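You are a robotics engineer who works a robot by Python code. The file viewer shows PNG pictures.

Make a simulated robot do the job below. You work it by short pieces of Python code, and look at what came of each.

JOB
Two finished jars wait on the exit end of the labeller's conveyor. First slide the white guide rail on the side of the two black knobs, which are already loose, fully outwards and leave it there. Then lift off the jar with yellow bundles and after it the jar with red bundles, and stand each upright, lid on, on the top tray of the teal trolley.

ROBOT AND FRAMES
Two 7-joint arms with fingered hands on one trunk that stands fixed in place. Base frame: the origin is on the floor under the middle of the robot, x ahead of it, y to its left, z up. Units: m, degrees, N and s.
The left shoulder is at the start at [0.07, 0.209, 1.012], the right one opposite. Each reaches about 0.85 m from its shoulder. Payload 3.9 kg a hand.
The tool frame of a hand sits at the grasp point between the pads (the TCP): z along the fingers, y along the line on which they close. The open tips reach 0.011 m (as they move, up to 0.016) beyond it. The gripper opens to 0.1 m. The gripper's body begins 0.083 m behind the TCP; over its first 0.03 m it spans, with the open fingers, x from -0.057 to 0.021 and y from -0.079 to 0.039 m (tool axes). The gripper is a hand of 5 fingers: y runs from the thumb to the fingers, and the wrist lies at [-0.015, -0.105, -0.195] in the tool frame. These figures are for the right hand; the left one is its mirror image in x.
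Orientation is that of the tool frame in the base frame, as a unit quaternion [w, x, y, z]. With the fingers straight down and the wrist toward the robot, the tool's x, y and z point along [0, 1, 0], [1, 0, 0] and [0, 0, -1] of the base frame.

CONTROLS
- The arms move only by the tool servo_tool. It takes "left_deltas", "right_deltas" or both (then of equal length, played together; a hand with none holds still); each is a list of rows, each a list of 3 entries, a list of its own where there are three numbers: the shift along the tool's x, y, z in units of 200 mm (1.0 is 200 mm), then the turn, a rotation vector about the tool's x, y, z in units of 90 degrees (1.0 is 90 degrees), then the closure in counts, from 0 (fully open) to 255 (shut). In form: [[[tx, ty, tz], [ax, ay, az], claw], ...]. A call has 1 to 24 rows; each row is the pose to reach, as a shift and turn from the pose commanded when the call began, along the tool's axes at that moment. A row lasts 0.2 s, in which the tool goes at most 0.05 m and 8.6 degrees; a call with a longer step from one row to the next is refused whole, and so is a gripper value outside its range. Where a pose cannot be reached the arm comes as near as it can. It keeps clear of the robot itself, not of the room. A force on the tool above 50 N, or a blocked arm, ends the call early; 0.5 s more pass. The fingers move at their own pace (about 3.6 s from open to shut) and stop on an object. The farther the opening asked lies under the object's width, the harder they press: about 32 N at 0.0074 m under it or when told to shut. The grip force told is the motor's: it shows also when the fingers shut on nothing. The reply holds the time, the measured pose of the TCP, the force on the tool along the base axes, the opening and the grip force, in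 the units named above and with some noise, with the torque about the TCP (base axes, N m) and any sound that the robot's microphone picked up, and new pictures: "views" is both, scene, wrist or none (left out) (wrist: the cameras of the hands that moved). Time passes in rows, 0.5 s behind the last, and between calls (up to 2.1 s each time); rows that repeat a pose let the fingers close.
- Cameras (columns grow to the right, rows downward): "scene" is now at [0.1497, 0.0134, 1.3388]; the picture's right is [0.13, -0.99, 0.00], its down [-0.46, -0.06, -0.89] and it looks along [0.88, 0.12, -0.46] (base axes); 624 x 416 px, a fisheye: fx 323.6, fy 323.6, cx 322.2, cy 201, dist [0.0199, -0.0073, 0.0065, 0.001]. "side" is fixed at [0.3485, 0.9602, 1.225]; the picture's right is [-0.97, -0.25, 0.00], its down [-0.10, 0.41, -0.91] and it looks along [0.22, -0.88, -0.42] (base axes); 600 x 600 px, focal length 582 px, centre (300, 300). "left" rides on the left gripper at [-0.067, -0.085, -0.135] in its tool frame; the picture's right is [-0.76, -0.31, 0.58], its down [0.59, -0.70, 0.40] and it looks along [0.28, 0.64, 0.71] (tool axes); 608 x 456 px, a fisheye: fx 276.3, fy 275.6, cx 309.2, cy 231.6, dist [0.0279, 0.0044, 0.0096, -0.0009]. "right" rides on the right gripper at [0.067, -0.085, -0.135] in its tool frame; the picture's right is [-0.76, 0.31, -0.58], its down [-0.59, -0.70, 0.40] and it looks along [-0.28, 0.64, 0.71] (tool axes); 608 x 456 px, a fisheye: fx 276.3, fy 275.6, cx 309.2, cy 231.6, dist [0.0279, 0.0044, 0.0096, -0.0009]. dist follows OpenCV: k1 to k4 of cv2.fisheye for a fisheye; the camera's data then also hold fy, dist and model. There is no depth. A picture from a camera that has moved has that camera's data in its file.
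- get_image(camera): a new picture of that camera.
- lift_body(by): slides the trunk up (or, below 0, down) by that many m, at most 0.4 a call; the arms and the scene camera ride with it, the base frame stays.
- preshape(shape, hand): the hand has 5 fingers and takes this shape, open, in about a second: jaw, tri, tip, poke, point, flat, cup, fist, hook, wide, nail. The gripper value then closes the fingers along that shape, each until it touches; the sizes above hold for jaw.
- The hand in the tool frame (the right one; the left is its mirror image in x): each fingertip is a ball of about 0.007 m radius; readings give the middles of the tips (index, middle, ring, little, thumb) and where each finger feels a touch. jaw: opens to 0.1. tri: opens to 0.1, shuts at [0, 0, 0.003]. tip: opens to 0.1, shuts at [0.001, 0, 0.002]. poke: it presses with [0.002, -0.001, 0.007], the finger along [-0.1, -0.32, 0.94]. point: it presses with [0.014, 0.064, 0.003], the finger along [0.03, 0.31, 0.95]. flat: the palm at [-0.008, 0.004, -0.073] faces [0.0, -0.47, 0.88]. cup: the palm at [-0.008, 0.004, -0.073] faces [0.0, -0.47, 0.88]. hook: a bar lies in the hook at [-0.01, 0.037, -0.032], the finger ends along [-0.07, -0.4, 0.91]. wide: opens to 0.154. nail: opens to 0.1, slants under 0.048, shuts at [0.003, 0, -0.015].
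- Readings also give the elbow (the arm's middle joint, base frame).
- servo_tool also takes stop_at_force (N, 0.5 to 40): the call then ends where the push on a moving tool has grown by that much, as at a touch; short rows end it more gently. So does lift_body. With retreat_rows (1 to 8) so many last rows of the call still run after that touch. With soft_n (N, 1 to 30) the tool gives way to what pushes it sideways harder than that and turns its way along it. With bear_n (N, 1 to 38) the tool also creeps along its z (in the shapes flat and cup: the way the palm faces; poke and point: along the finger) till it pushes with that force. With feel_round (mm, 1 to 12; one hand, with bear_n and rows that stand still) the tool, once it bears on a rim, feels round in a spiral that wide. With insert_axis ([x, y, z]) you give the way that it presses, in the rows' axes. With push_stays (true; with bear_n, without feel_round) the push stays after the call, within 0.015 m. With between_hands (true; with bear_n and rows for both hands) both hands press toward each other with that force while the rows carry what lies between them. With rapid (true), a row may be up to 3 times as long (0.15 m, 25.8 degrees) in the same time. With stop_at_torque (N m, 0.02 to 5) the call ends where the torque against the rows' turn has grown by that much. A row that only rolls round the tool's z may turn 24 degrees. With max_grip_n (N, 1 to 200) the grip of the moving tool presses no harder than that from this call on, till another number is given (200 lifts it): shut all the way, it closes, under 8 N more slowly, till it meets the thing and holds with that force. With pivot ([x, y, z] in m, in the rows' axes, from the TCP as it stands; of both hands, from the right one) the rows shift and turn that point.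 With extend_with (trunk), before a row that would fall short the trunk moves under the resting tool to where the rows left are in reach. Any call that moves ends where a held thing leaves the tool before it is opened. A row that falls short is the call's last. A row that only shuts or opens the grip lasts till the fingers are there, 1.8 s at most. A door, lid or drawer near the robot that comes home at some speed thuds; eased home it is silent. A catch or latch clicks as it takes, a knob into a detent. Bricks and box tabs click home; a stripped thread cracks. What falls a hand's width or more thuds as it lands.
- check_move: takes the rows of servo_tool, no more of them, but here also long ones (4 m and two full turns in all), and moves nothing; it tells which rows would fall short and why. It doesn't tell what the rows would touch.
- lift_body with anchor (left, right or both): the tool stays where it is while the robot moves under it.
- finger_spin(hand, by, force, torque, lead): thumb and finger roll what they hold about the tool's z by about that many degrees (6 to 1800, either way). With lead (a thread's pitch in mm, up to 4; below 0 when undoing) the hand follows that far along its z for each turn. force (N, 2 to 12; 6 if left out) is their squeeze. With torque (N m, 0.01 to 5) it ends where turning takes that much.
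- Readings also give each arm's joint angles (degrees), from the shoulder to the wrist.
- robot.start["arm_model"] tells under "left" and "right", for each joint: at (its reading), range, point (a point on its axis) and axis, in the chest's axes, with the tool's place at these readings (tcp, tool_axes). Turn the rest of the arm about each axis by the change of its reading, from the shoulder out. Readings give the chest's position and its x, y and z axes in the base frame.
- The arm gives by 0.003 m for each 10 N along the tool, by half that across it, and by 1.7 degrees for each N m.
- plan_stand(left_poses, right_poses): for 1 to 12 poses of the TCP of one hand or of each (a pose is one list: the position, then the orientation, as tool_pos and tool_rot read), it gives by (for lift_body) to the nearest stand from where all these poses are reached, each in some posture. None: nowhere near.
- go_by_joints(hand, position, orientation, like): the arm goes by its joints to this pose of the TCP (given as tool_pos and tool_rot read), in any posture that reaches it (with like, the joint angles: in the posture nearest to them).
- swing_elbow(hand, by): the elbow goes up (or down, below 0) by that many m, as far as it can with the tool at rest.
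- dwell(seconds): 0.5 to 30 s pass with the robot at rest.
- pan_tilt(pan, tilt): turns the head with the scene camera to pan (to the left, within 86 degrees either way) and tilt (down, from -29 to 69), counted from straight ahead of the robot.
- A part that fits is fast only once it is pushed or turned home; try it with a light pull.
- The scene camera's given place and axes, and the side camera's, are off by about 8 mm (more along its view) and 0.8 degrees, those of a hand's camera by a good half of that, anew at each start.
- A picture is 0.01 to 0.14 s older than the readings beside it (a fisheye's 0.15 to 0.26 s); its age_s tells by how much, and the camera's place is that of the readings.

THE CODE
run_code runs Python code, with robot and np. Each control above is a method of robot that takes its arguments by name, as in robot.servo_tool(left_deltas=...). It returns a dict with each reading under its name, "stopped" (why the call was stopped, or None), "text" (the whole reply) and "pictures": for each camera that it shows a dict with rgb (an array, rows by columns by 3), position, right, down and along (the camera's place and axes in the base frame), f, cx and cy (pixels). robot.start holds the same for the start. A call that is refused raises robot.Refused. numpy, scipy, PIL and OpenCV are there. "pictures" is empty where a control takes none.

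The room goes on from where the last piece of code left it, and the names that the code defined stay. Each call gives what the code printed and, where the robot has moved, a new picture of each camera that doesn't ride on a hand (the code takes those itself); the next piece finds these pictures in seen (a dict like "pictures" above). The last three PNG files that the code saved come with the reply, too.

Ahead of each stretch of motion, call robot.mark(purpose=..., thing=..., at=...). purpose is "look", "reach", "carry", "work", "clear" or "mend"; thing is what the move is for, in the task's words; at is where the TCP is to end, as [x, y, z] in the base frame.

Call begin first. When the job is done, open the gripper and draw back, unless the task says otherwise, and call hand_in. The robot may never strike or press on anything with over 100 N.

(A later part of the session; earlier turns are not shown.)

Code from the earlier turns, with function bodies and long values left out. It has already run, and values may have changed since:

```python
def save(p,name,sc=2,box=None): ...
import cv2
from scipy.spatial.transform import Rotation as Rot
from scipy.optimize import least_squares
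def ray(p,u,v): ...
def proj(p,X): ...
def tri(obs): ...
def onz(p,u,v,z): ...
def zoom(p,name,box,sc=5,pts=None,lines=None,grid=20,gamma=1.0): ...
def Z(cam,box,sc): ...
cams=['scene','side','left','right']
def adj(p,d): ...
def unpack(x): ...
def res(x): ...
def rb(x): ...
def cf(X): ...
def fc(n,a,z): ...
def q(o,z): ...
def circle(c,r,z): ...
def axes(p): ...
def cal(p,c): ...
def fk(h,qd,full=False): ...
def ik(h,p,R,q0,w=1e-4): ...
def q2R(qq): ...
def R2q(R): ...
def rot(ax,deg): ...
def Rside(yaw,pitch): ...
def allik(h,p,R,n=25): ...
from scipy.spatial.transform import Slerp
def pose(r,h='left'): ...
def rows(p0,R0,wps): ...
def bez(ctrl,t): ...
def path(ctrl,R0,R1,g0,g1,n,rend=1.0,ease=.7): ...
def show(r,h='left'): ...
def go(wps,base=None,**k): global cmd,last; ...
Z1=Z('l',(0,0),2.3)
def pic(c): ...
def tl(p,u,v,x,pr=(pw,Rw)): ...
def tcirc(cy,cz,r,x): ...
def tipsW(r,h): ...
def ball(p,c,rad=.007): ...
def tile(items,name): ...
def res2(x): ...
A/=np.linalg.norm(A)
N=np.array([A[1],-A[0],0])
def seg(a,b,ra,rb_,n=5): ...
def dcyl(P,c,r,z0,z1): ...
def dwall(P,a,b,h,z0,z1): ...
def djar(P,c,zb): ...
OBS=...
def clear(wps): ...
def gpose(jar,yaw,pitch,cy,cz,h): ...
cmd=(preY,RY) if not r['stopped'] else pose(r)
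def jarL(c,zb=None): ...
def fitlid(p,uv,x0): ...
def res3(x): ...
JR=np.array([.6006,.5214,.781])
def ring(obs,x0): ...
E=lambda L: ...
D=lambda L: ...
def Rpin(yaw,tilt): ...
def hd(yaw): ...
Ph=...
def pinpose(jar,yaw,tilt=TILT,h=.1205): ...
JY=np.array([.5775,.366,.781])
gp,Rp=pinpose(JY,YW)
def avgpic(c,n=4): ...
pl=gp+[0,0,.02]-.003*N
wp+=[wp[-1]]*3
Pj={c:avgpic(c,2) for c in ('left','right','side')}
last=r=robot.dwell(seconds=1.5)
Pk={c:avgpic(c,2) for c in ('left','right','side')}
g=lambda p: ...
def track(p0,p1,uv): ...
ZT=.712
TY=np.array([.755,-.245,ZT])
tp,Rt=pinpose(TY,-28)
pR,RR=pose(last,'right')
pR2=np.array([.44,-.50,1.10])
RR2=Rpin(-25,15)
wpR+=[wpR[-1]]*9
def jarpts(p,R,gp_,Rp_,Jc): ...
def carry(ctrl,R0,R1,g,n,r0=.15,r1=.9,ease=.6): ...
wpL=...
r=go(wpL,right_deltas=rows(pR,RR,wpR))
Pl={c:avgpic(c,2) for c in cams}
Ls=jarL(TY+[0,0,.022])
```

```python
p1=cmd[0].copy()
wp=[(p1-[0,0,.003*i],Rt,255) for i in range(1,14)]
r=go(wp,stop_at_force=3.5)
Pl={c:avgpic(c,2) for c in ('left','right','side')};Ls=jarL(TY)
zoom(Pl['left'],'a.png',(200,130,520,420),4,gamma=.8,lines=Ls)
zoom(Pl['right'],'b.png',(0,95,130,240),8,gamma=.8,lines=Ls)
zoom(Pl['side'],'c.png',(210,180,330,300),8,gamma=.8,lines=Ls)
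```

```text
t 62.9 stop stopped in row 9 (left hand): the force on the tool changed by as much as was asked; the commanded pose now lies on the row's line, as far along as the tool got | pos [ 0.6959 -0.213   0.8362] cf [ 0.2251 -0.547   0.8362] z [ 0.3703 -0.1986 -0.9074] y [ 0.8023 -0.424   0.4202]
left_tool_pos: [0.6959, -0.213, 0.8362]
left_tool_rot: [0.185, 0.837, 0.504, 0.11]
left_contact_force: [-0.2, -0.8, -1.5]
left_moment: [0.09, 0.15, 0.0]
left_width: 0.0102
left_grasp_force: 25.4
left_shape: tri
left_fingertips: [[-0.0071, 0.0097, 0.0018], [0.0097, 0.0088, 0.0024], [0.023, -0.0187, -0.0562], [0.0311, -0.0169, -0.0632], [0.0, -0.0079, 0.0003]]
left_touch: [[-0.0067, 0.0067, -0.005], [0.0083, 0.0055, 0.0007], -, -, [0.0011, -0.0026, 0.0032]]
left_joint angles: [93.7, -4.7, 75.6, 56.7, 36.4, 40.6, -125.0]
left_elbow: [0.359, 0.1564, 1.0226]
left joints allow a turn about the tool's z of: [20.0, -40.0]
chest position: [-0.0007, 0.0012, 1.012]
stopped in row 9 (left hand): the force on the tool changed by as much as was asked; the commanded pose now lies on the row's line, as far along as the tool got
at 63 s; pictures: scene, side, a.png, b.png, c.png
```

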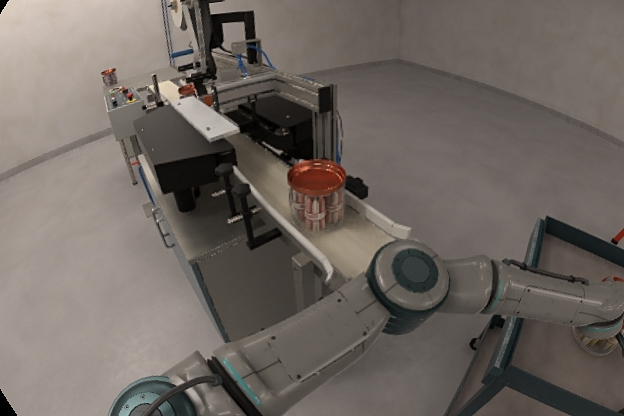

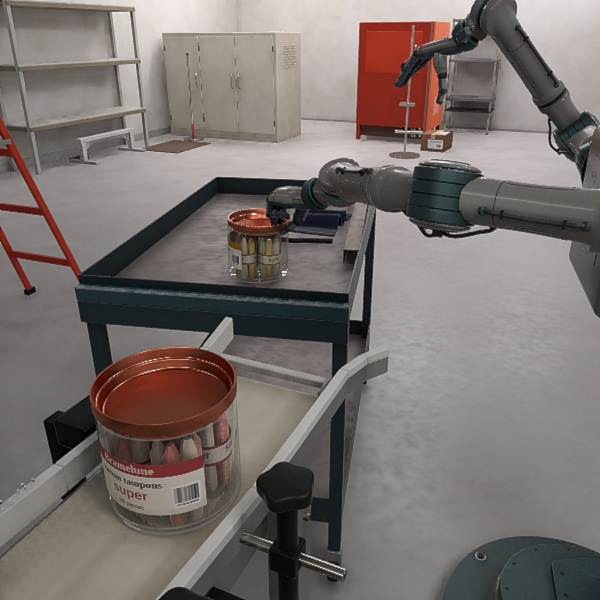

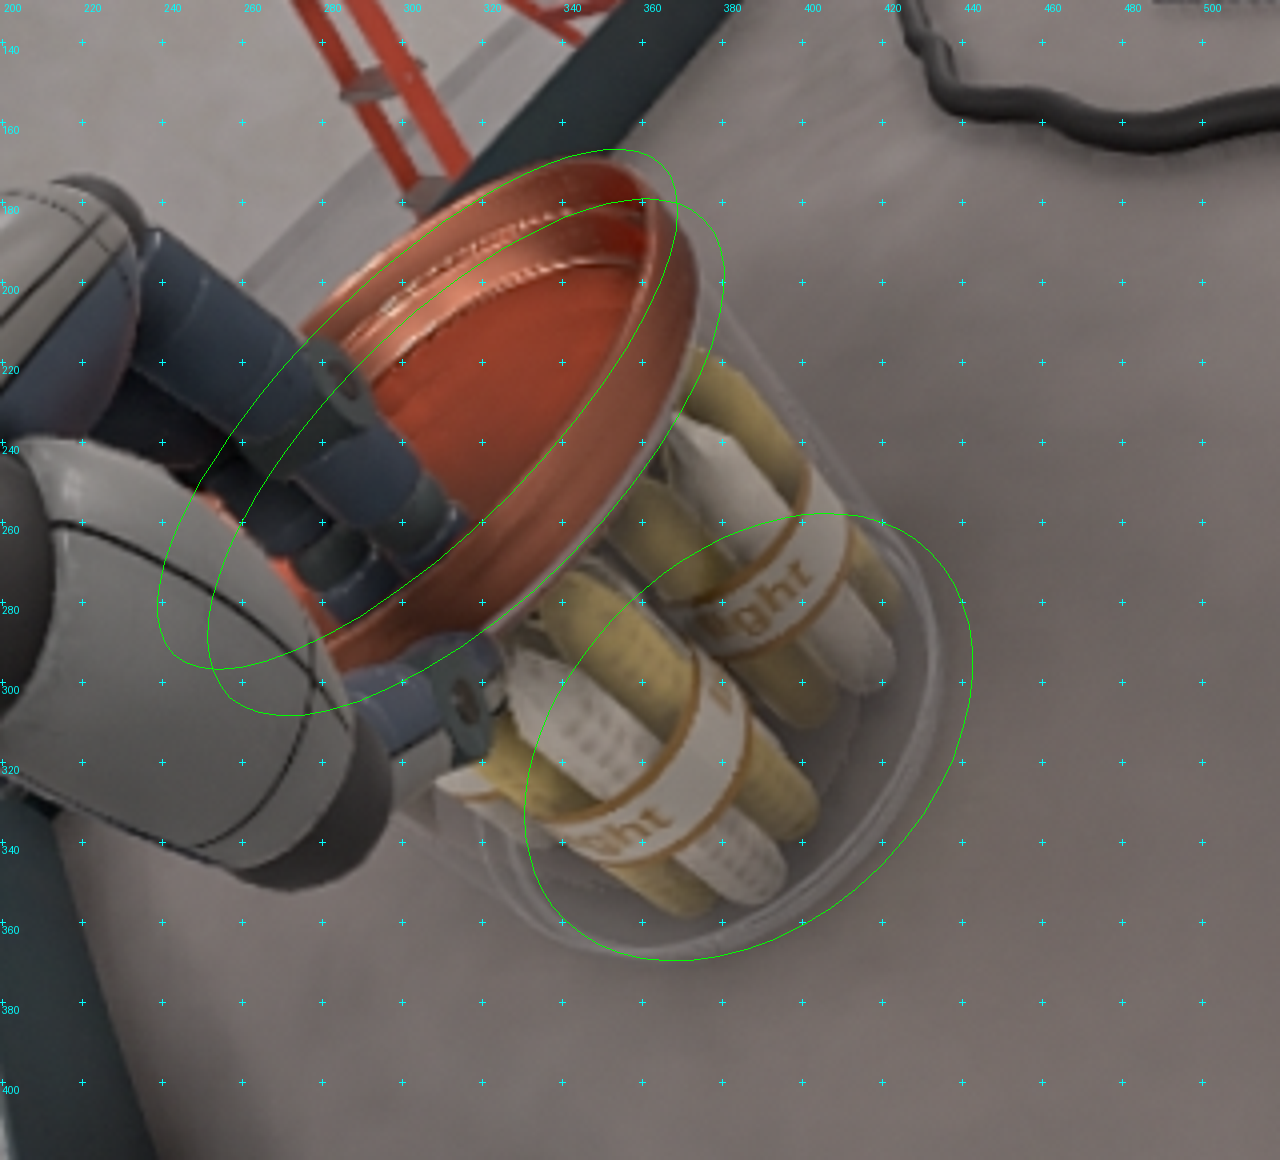

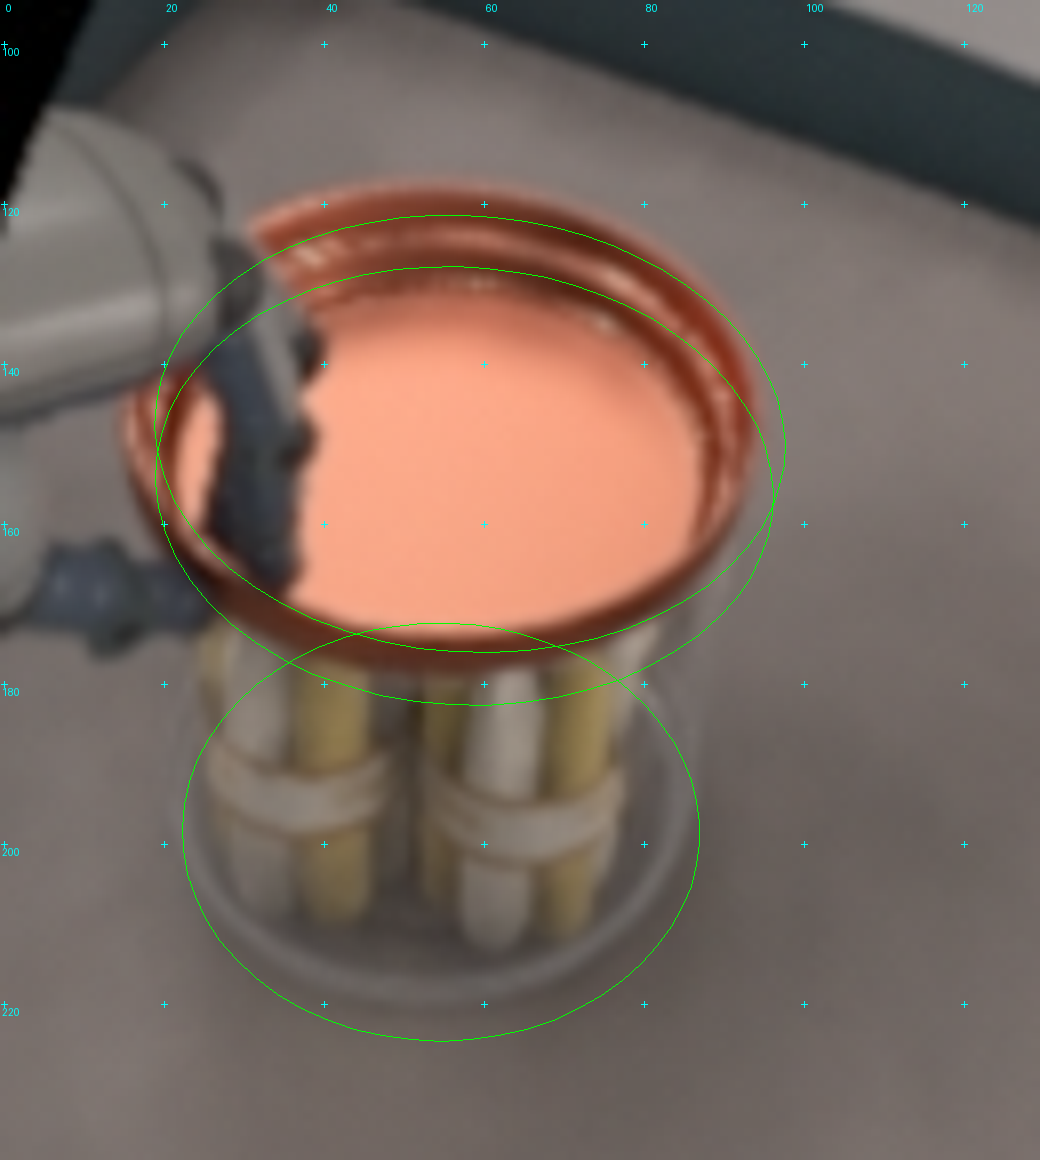

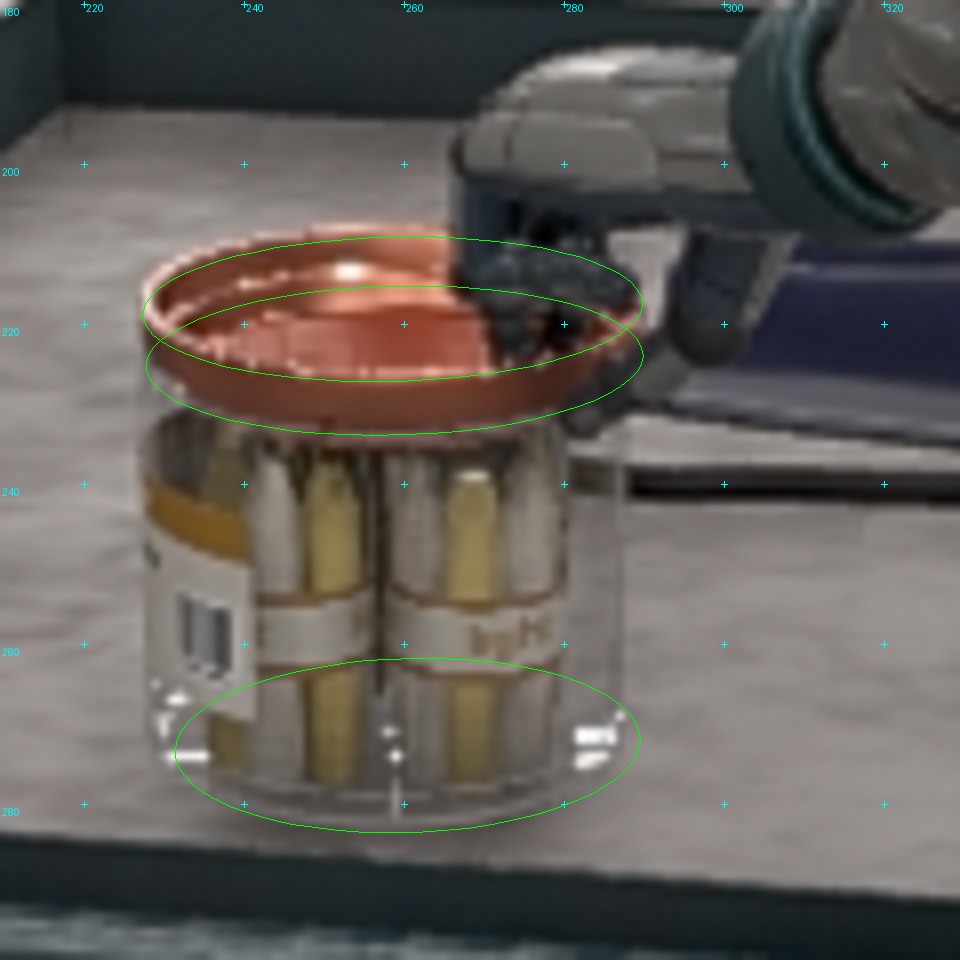

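```python
p1=pose(last)[0];cmd=(p1,Rt)
p2=p1-[0,0,.0015]+.003*hd(-28)
up=p2+[0,0,.07]-.02*hd(-28)
robot.mark(purpose="clear",thing="jar with yellow bundles",at=[float(v) for v in up])
wp=[(p2,Rt,238),(p2+.003*hd(-28),Rt,228),(p2+.003*hd(-28),Rt,150)]+path([p2+.003*hd(-28),p2+[0,0,.05],up],Rt,Rt,150,150,5,ease=.5)
r=go(wp)
TY[2]=.715
Pm={c:avgpic(c,3) for c in ('left','right','side')};Ls=jarL(TY)
zoom(Pm['left'],'a.png',(240,160,500,420),5,gamma=.8)
zoom(Pm['right'],'b.png',(0,95,130,240),8,gamma=.8,lines=Ls)
zoom(Pm['side'],'c.png',(210,180,330,300),8,gamma=.8,lines=Ls)
```

```text
t 65.8 stop None | pos [ 0.6811 -0.2061  0.9039] cf [ 0.2093 -0.5429  0.9039] z [ 0.3756 -0.1997 -0.905 ] y [ 0.8005 -0.4223  0.4254]
left_tool_pos: [0.6811, -0.2061, 0.9039]
left_tool_rot: [0.187, 0.836, 0.504, 0.112]
left_contact_force: [0.5, 0.4, 0.2]
left_moment: [-0.01, 0.01, -0.02]
left_width: 0.0434
left_grasp_force: 0.0
left_shape: tri
left_fingertips: [[-0.0093, 0.0273, 0.004], [0.0089, 0.0279, 0.0041], [0.0229, -0.0166, -0.0405], [0.0332, -0.0164, -0.0492], [-0.0005, -0.0289, 0.0025]]
left_joint angles: [102.4, -0.5, 76.6, 64.9, 41.9, 45.8, -127.7]
left_elbow: [0.3554, 0.1777, 1.0645]
left joints allow a turn about the tool's z of: [20.0, -50.0]
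chest position: [-0.0007, 0.0011, 1.012]
heard: snap
at 66 s; pictures: scene, side, a.png, b.png, c.png
```

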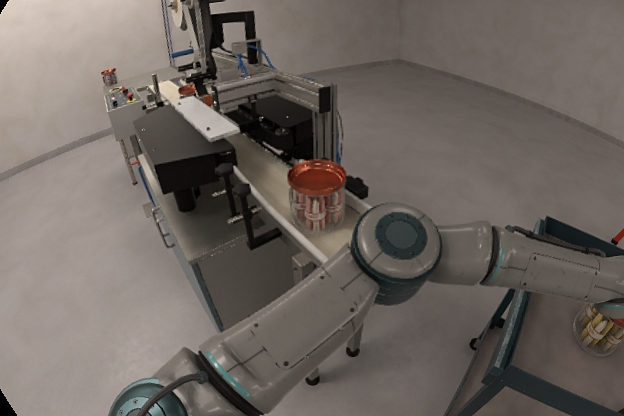

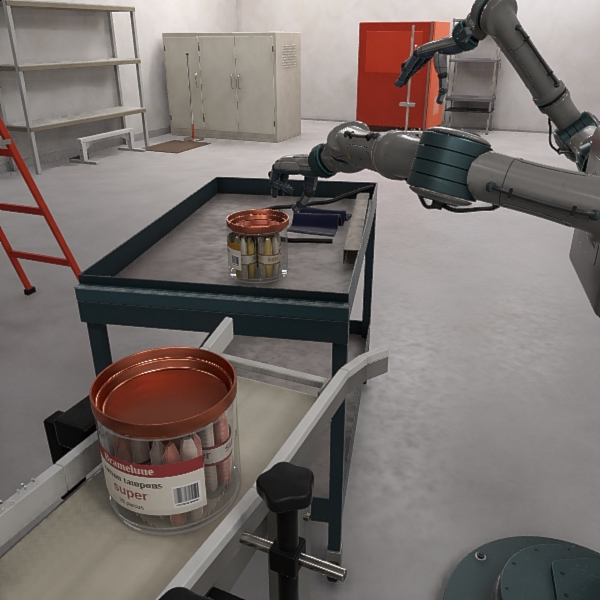

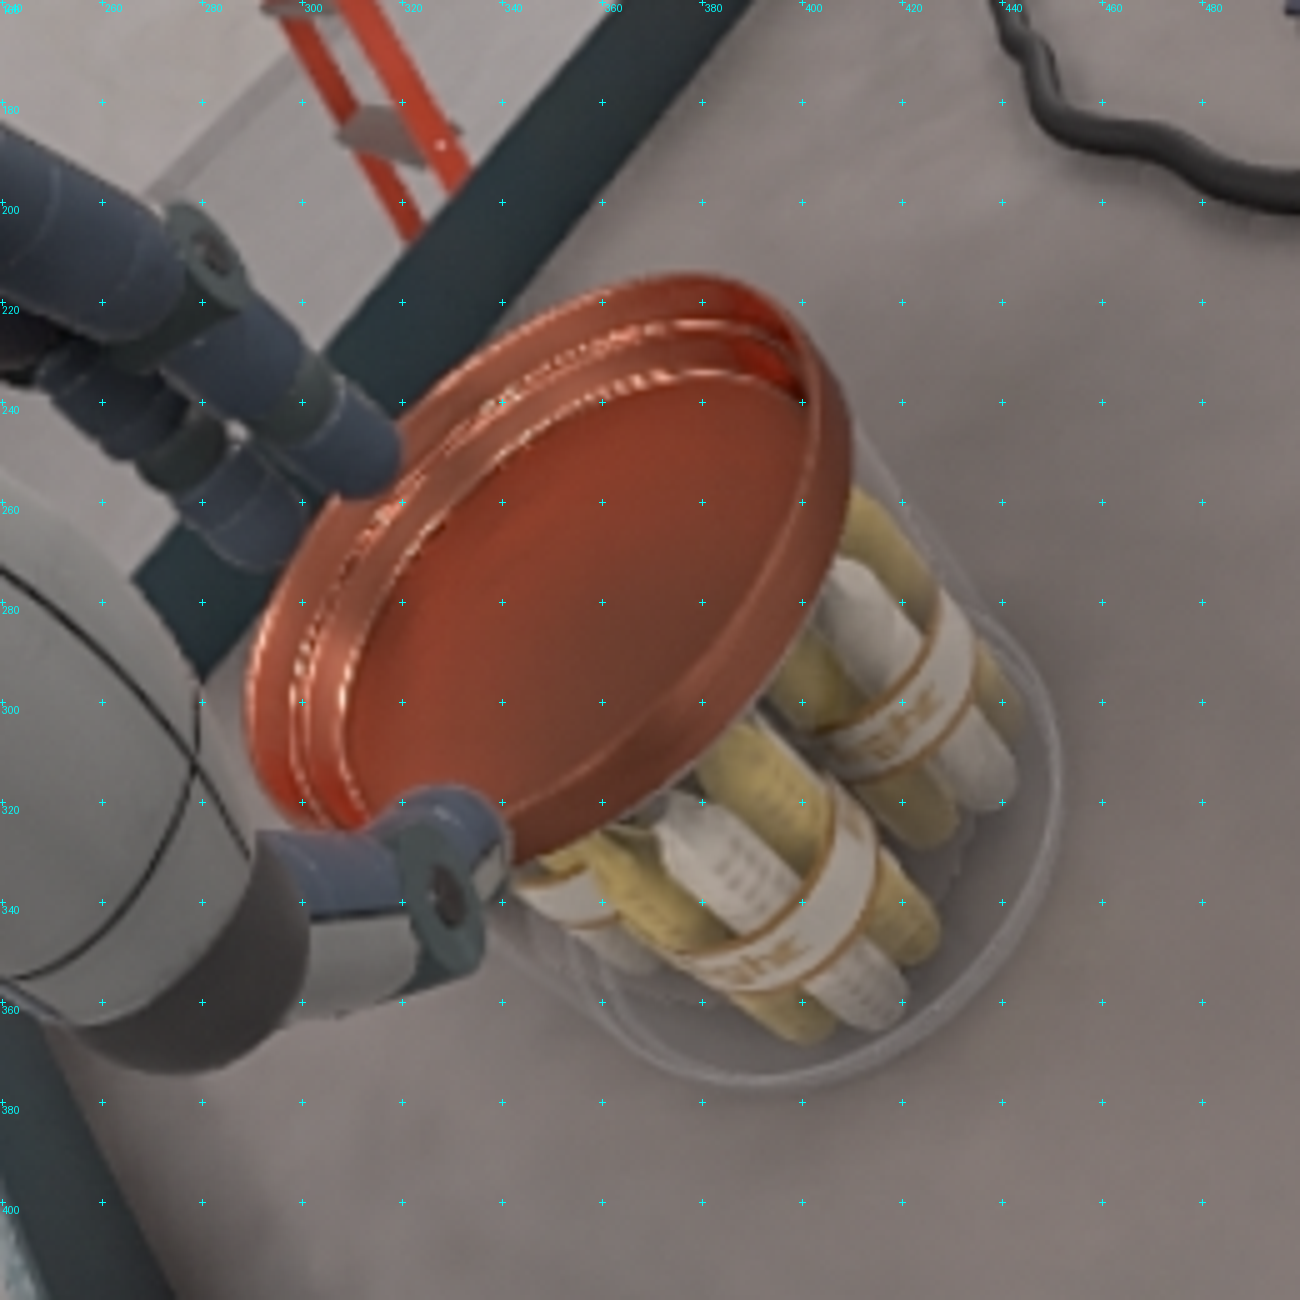

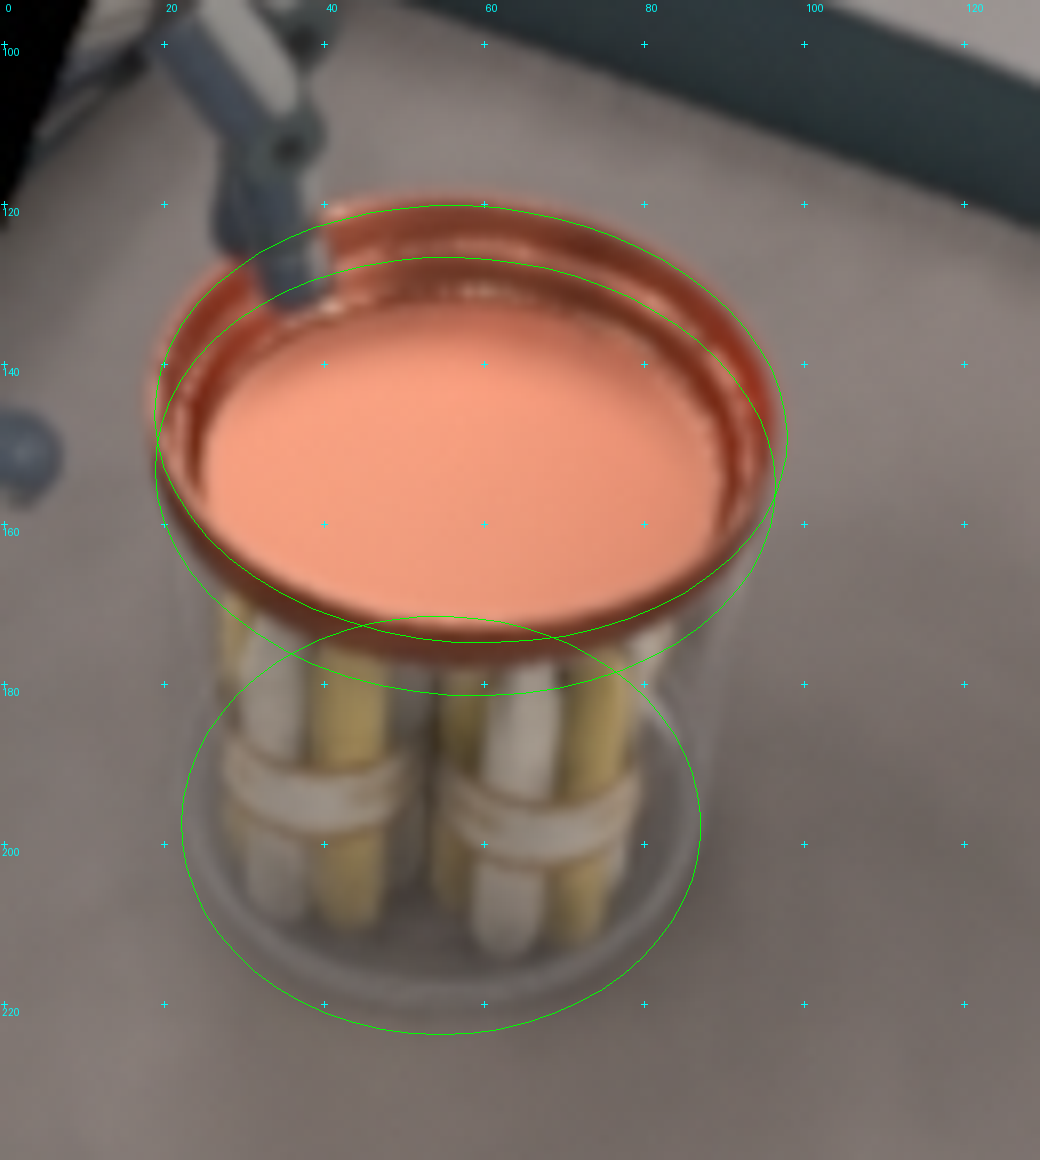

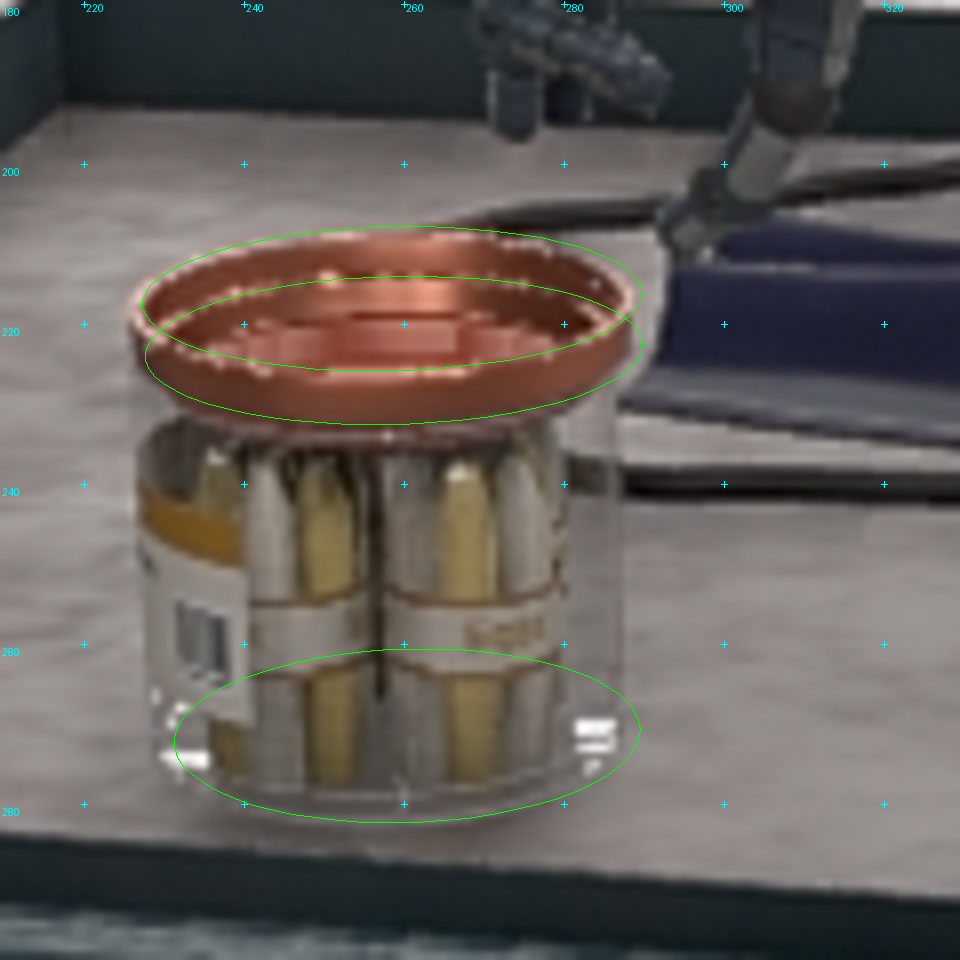

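```python
from scipy.ndimage import map_coordinates,gaussian_filter
zoom(Ph['left'],'a.png',(240,160,500,420),5,gamma=.8)
Zm=Z('l',(240,160),5)
def redness(p):
    a=np.asarray(p['rgb'],float);return gaussian_filter((a[...,0]-a[...,1])/(a.sum(2)+30),.6)
def outline(p,seed):
    m=(redness(p)>.1).astype('uint8');n,lab=cv2.connectedComponents(m);m=(lab==lab[int(seed[1]),int(seed[0])]).astype('uint8')
    return m
lidM=[Zm(*x)[1:] for x in [(245,700),(262,610),(330,500),(420,400),(520,322),(620,280),(690,271),(760,290),(805,340),(818,410),(800,500),(750,600),(680,695),(600,765),(530,802),(280,805),(252,760)]]
botM=[Zm(*x)[1:] for x in [(1000,620),(1045,680),(1064,760),(1045,860),(990,955),(910,1035),(820,1080),(750,1087),(670,1068),(610,1020)]]
Z1b=[Z1(*x)[1:] for x in []]
x,e=fitlid(Pm['left'],lidM,[.755,-.24,.85]);print('lid',x,e)
s_=least_squares(lambda y:[np.hypot(*(onz(Pm['left'],u,v,y[2])[:2]-y[:2]))-.068 for u,v in botM],[.755,-.24,.715]);print('bottom',s_.x,np.std(s_.fun))
s_=least_squares(lambda y:[np.hypot(*(onz(Pm['left'],u,v,y[0])[:2]-x[:2]))-.068 for u,v in botM],[.715]);print('bottom coax',s_.x,np.std(s_.fun),'height',x[2]-s_.x[0])
TY=np.array([x[0],x[1],x[2]-.134])
zoom(Pm['left'],'b.png',(240,160,500,420),5,gamma=.8,lines=jarL(TY))
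zoom(Pm['side'],'c.png',(210,180,330,300),8,gamma=.8,lines=jarL(TY))
```

```text
lid [ 0.7595 -0.2422  0.847 ] 0.0007976242235478537
bottom [ 0.7573 -0.2428  0.7283] 0.0007973087437666361
bottom coax [0.7252] 0.0010959513051559493 height 0.1218335009305056
at 66 s; pictures: a.png, b.png, c.png
```

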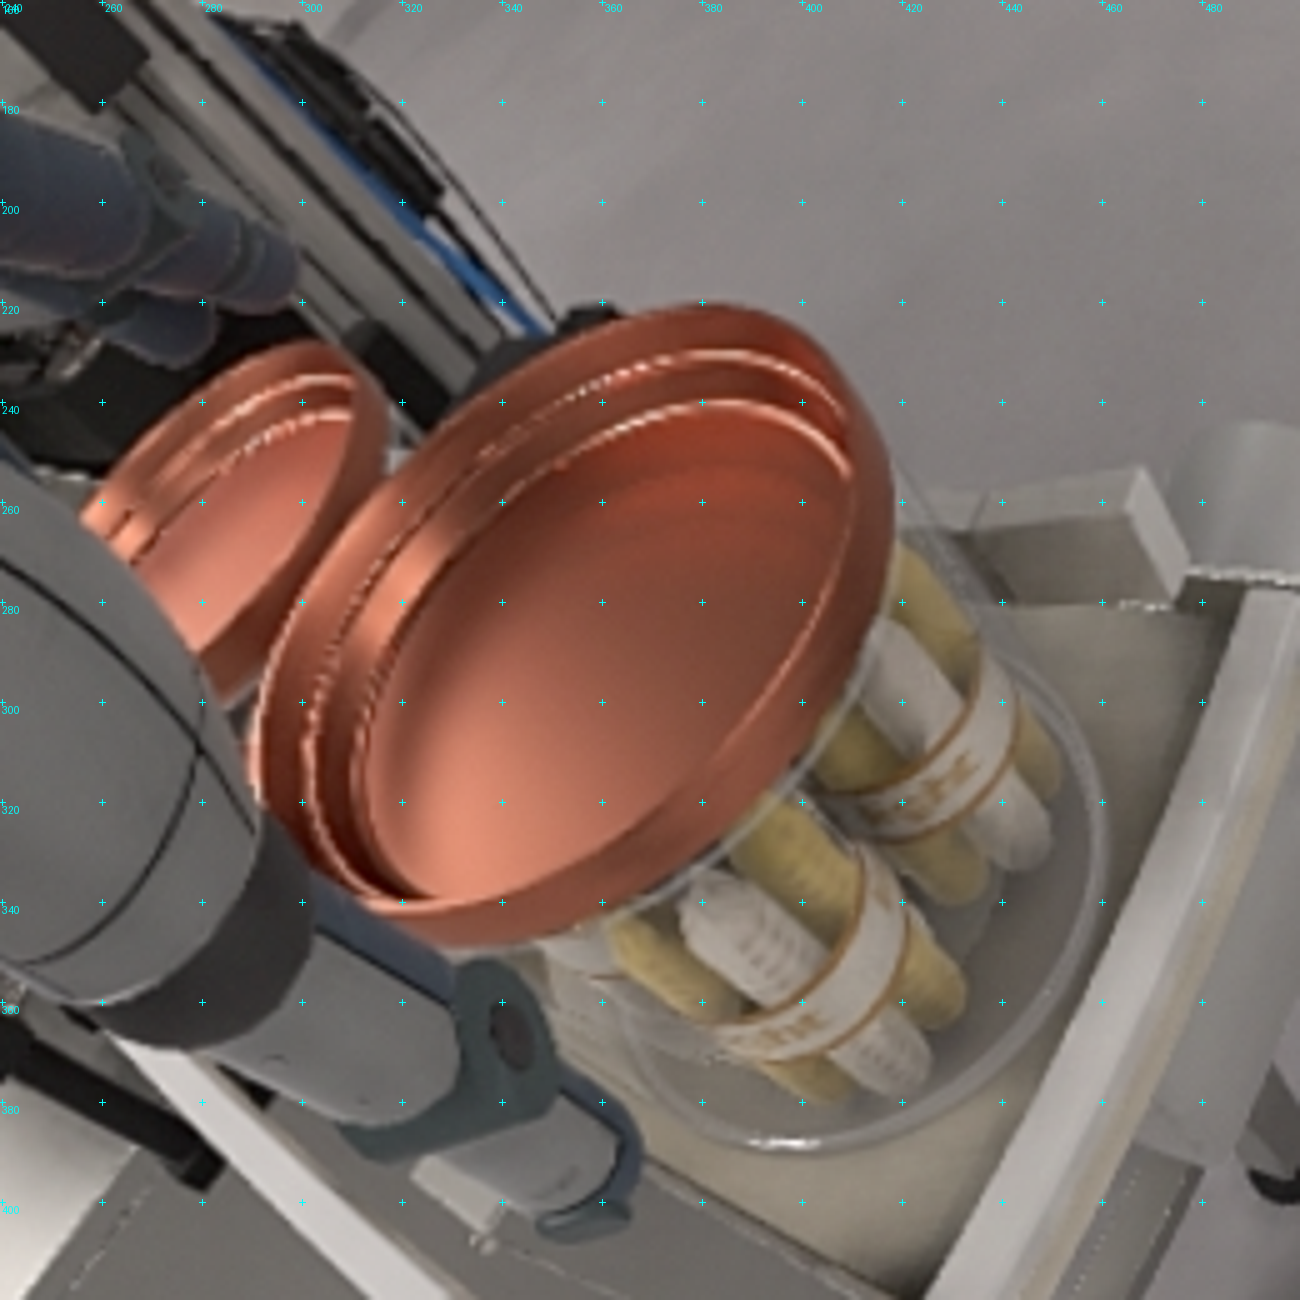

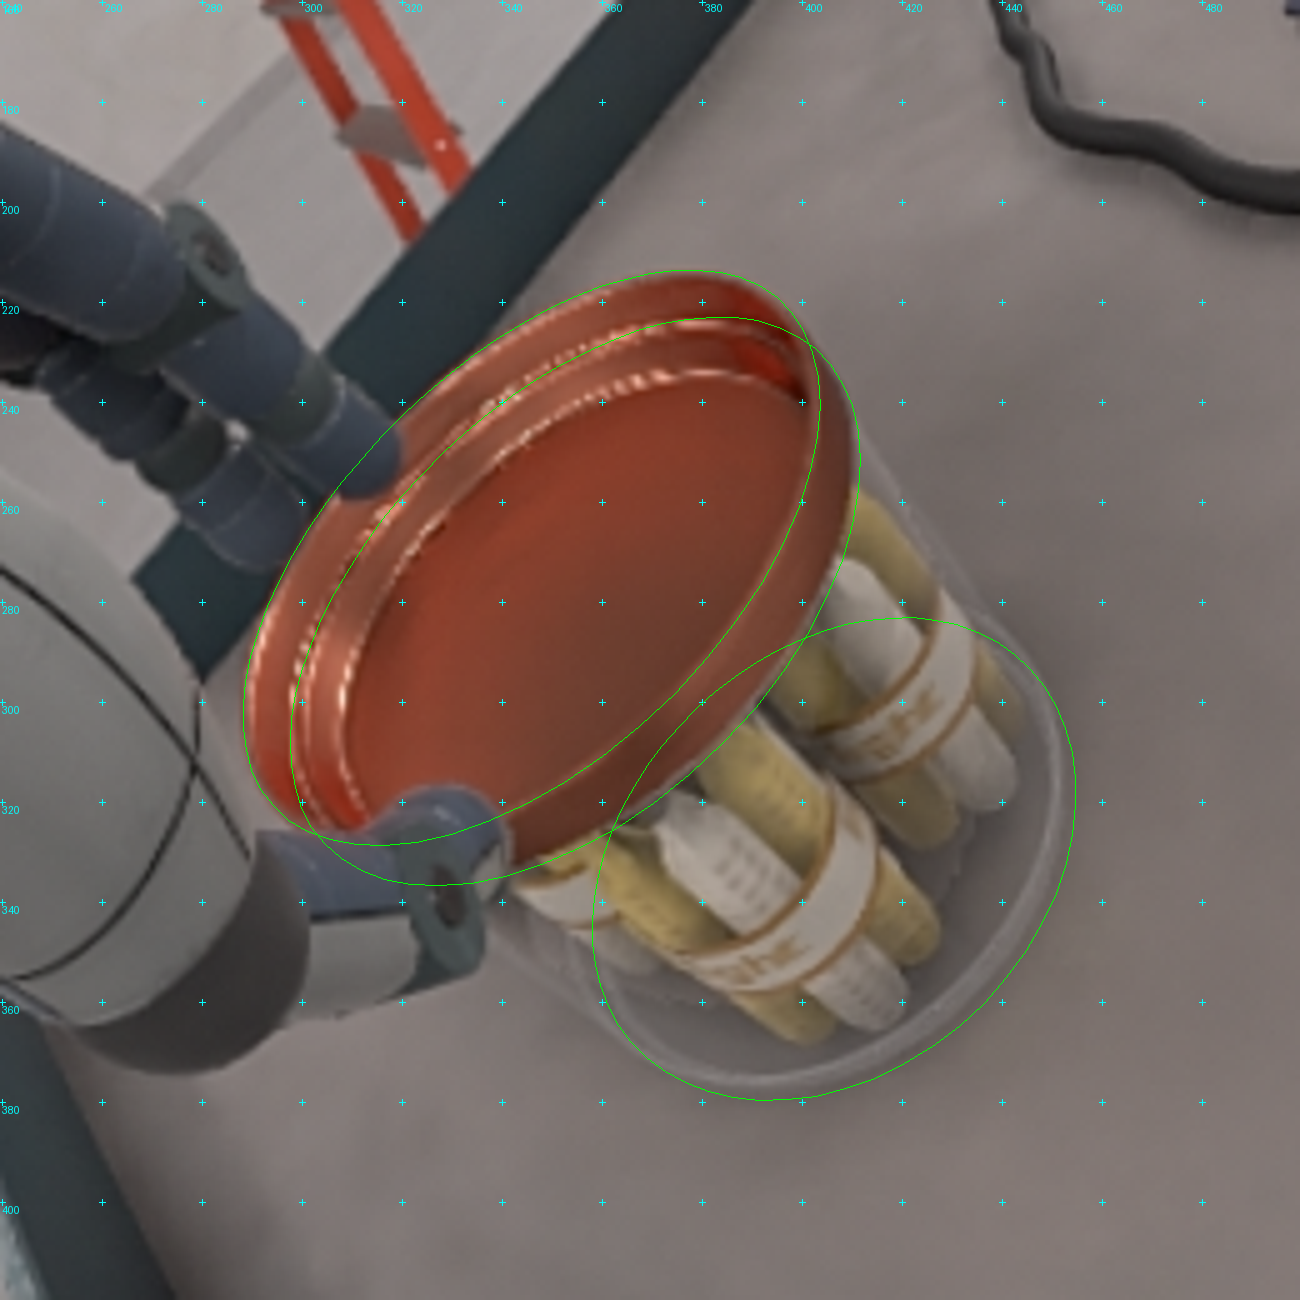

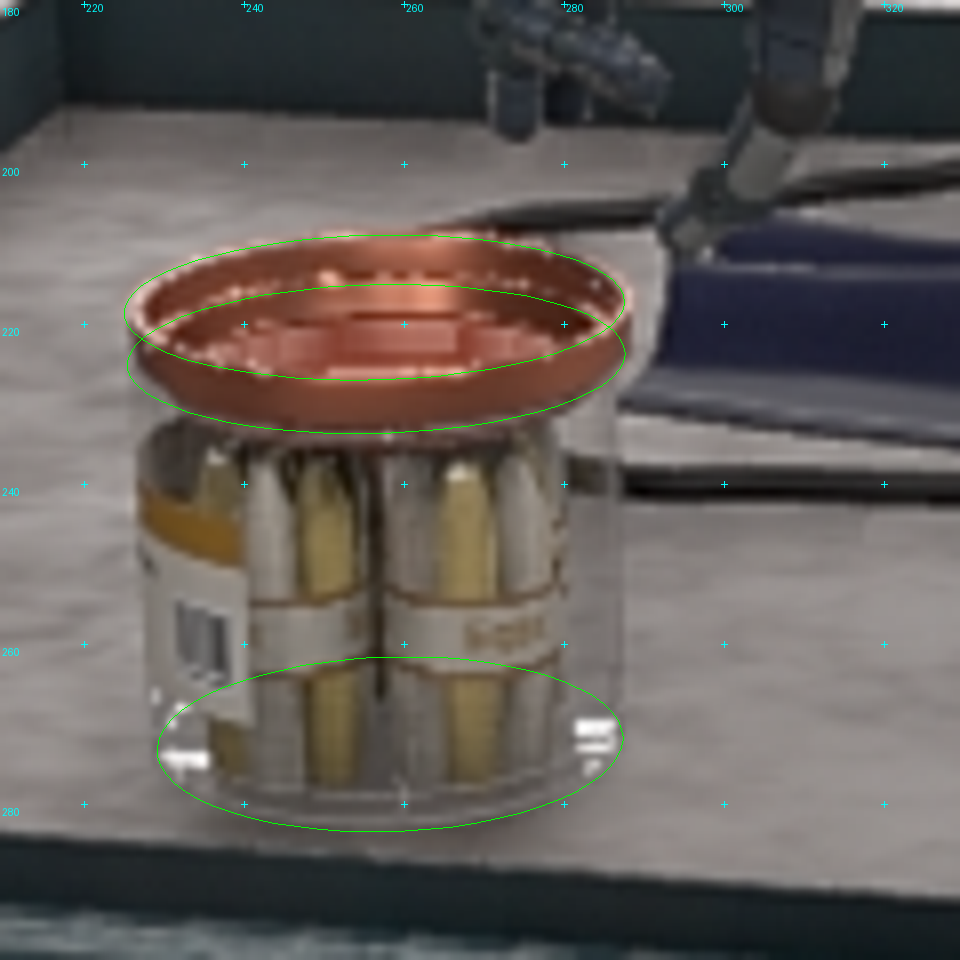

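```python
lidH=[Zm(*x)[1:] for x in [(249,760),(268,660),(335,545),(430,440),(540,355),(640,311),(715,302),(785,322),(838,385),(855,470),(838,570),(785,680),(710,770),(620,842),(520,890),(420,905)]]
botH=[Zm(*x)[1:] for x in [(1030,672),(1085,745),(1110,835),(1092,935),(1035,1030),(950,1105),(860,1145),(780,1152),(700,1128),(645,1075)]]
x,e=fitlid(Ph['left'],lidH,[.577,.366,.914]);print('lid',x,e)
s_=least_squares(lambda y:[np.hypot(*(onz(Ph['left'],u,v,y[0])[:2]-x[:2]))-.068 for u,v in botH],[.78]);print('height before',x[2]-s_.x[0],np.std(s_.fun))
YWR=45
gr,Rr2=pinpose(JR,YWR)
preR=gr+[0,0,.06]-.004*hd(YWR)
wp=carry([cmd[0],cmd[0]+[-.05,.08,.12],gr+[-.04,-.15,.13],preR],Rt,Rr2,150,20,r0=.05,r1=.9,ease=.45)
print(np.round([np.linalg.norm(wp[i+1][0]-wp[i][0]) for i in range(19)],3))
print(robot.check_move(left_deltas=rows(*cmd,wp+[(gr,Rr2,150)]))['text'])
```

```text
lid [0.5795 0.3681 0.9121] 0.0009079407076243644
height before 0.13154251724574273 0.001240576845050062
[0.019 0.023 0.028 0.033 0.039 0.044 0.048 0.051 0.053 0.053 0.052 0.05
 0.046 0.042 0.037 0.031 0.026 0.021 0.016]
every row is in reach
left fingertips at the last pose, as now bent (base frame): [[0.579, 0.486, 0.909], [0.567, 0.5, 0.909], [0.515, 0.468, 0.931], [0.506, 0.473, 0.938], [0.536, 0.456, 0.887]]
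at 66 s; pictures: scene, side
```

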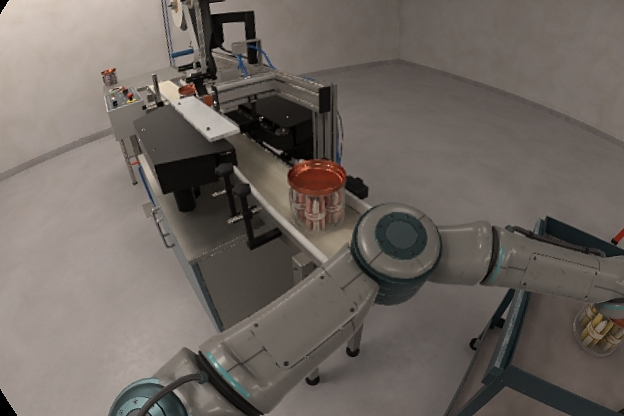

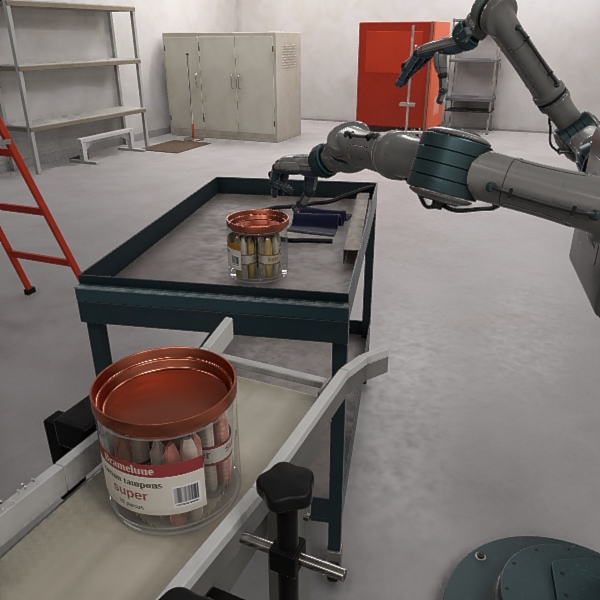

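```python
wp=carry([cmd[0],cmd[0]+[-.05,.08,.11],gr+[-.04,-.15,.12],preR],Rt,Rr2,150,22,r0=.05,r1=.9,ease=.45)
robot.mark(purpose="reach",thing="jar with red bundles",at=[float(v) for v in gr])
r=go(wp)
Pn={c:avgpic(c,2) for c in ('left','side')};Ls=jarL(JR)
zoom(Pn['left'],'a.png',(240,160,500,420),5,gamma=.8,lines=Ls)
zoom(Pn['side'],'c.png',(70,220,400,600),3,gamma=.8,lines=Ls,grid=0)
```

```text
t 70.6 stop None | pos [0.5504 0.4727 0.9606] cf [-0.0408  0.1015  0.9606] z [ 0.3032  0.2991 -0.9048] y [0.6385 0.6411 0.4259]
left_tool_pos: [0.5504, 0.4727, 0.9606]
left_tool_rot: [0.085, 0.373, 0.902, 0.201]
left_contact_force: [-0.1, 1.0, 0.3]
left_moment: [0.03, -0.01, -0.02]
left_width: 0.0434
left_grasp_force: 0.2
left_shape: tri
left_fingertips: [[-0.0093, 0.0273, 0.004], [0.0089, 0.0279, 0.0041], [0.0229, -0.0166, -0.0405], [0.0332, -0.0164, -0.0492], [-0.0005, -0.0289, 0.0025]]
left_joint angles: [149.0, 85.8, 42.8, 116.3, 9.5, 96.6, -134.5]
left_elbow: [0.1089, 0.4952, 1.0356]
left joints allow a turn about the tool's z of: [30.0, -310.0]
chest position: [0.0004, 0.0007, 1.0118]
at 71 s; pictures: scene, side, a.png, c.png
```

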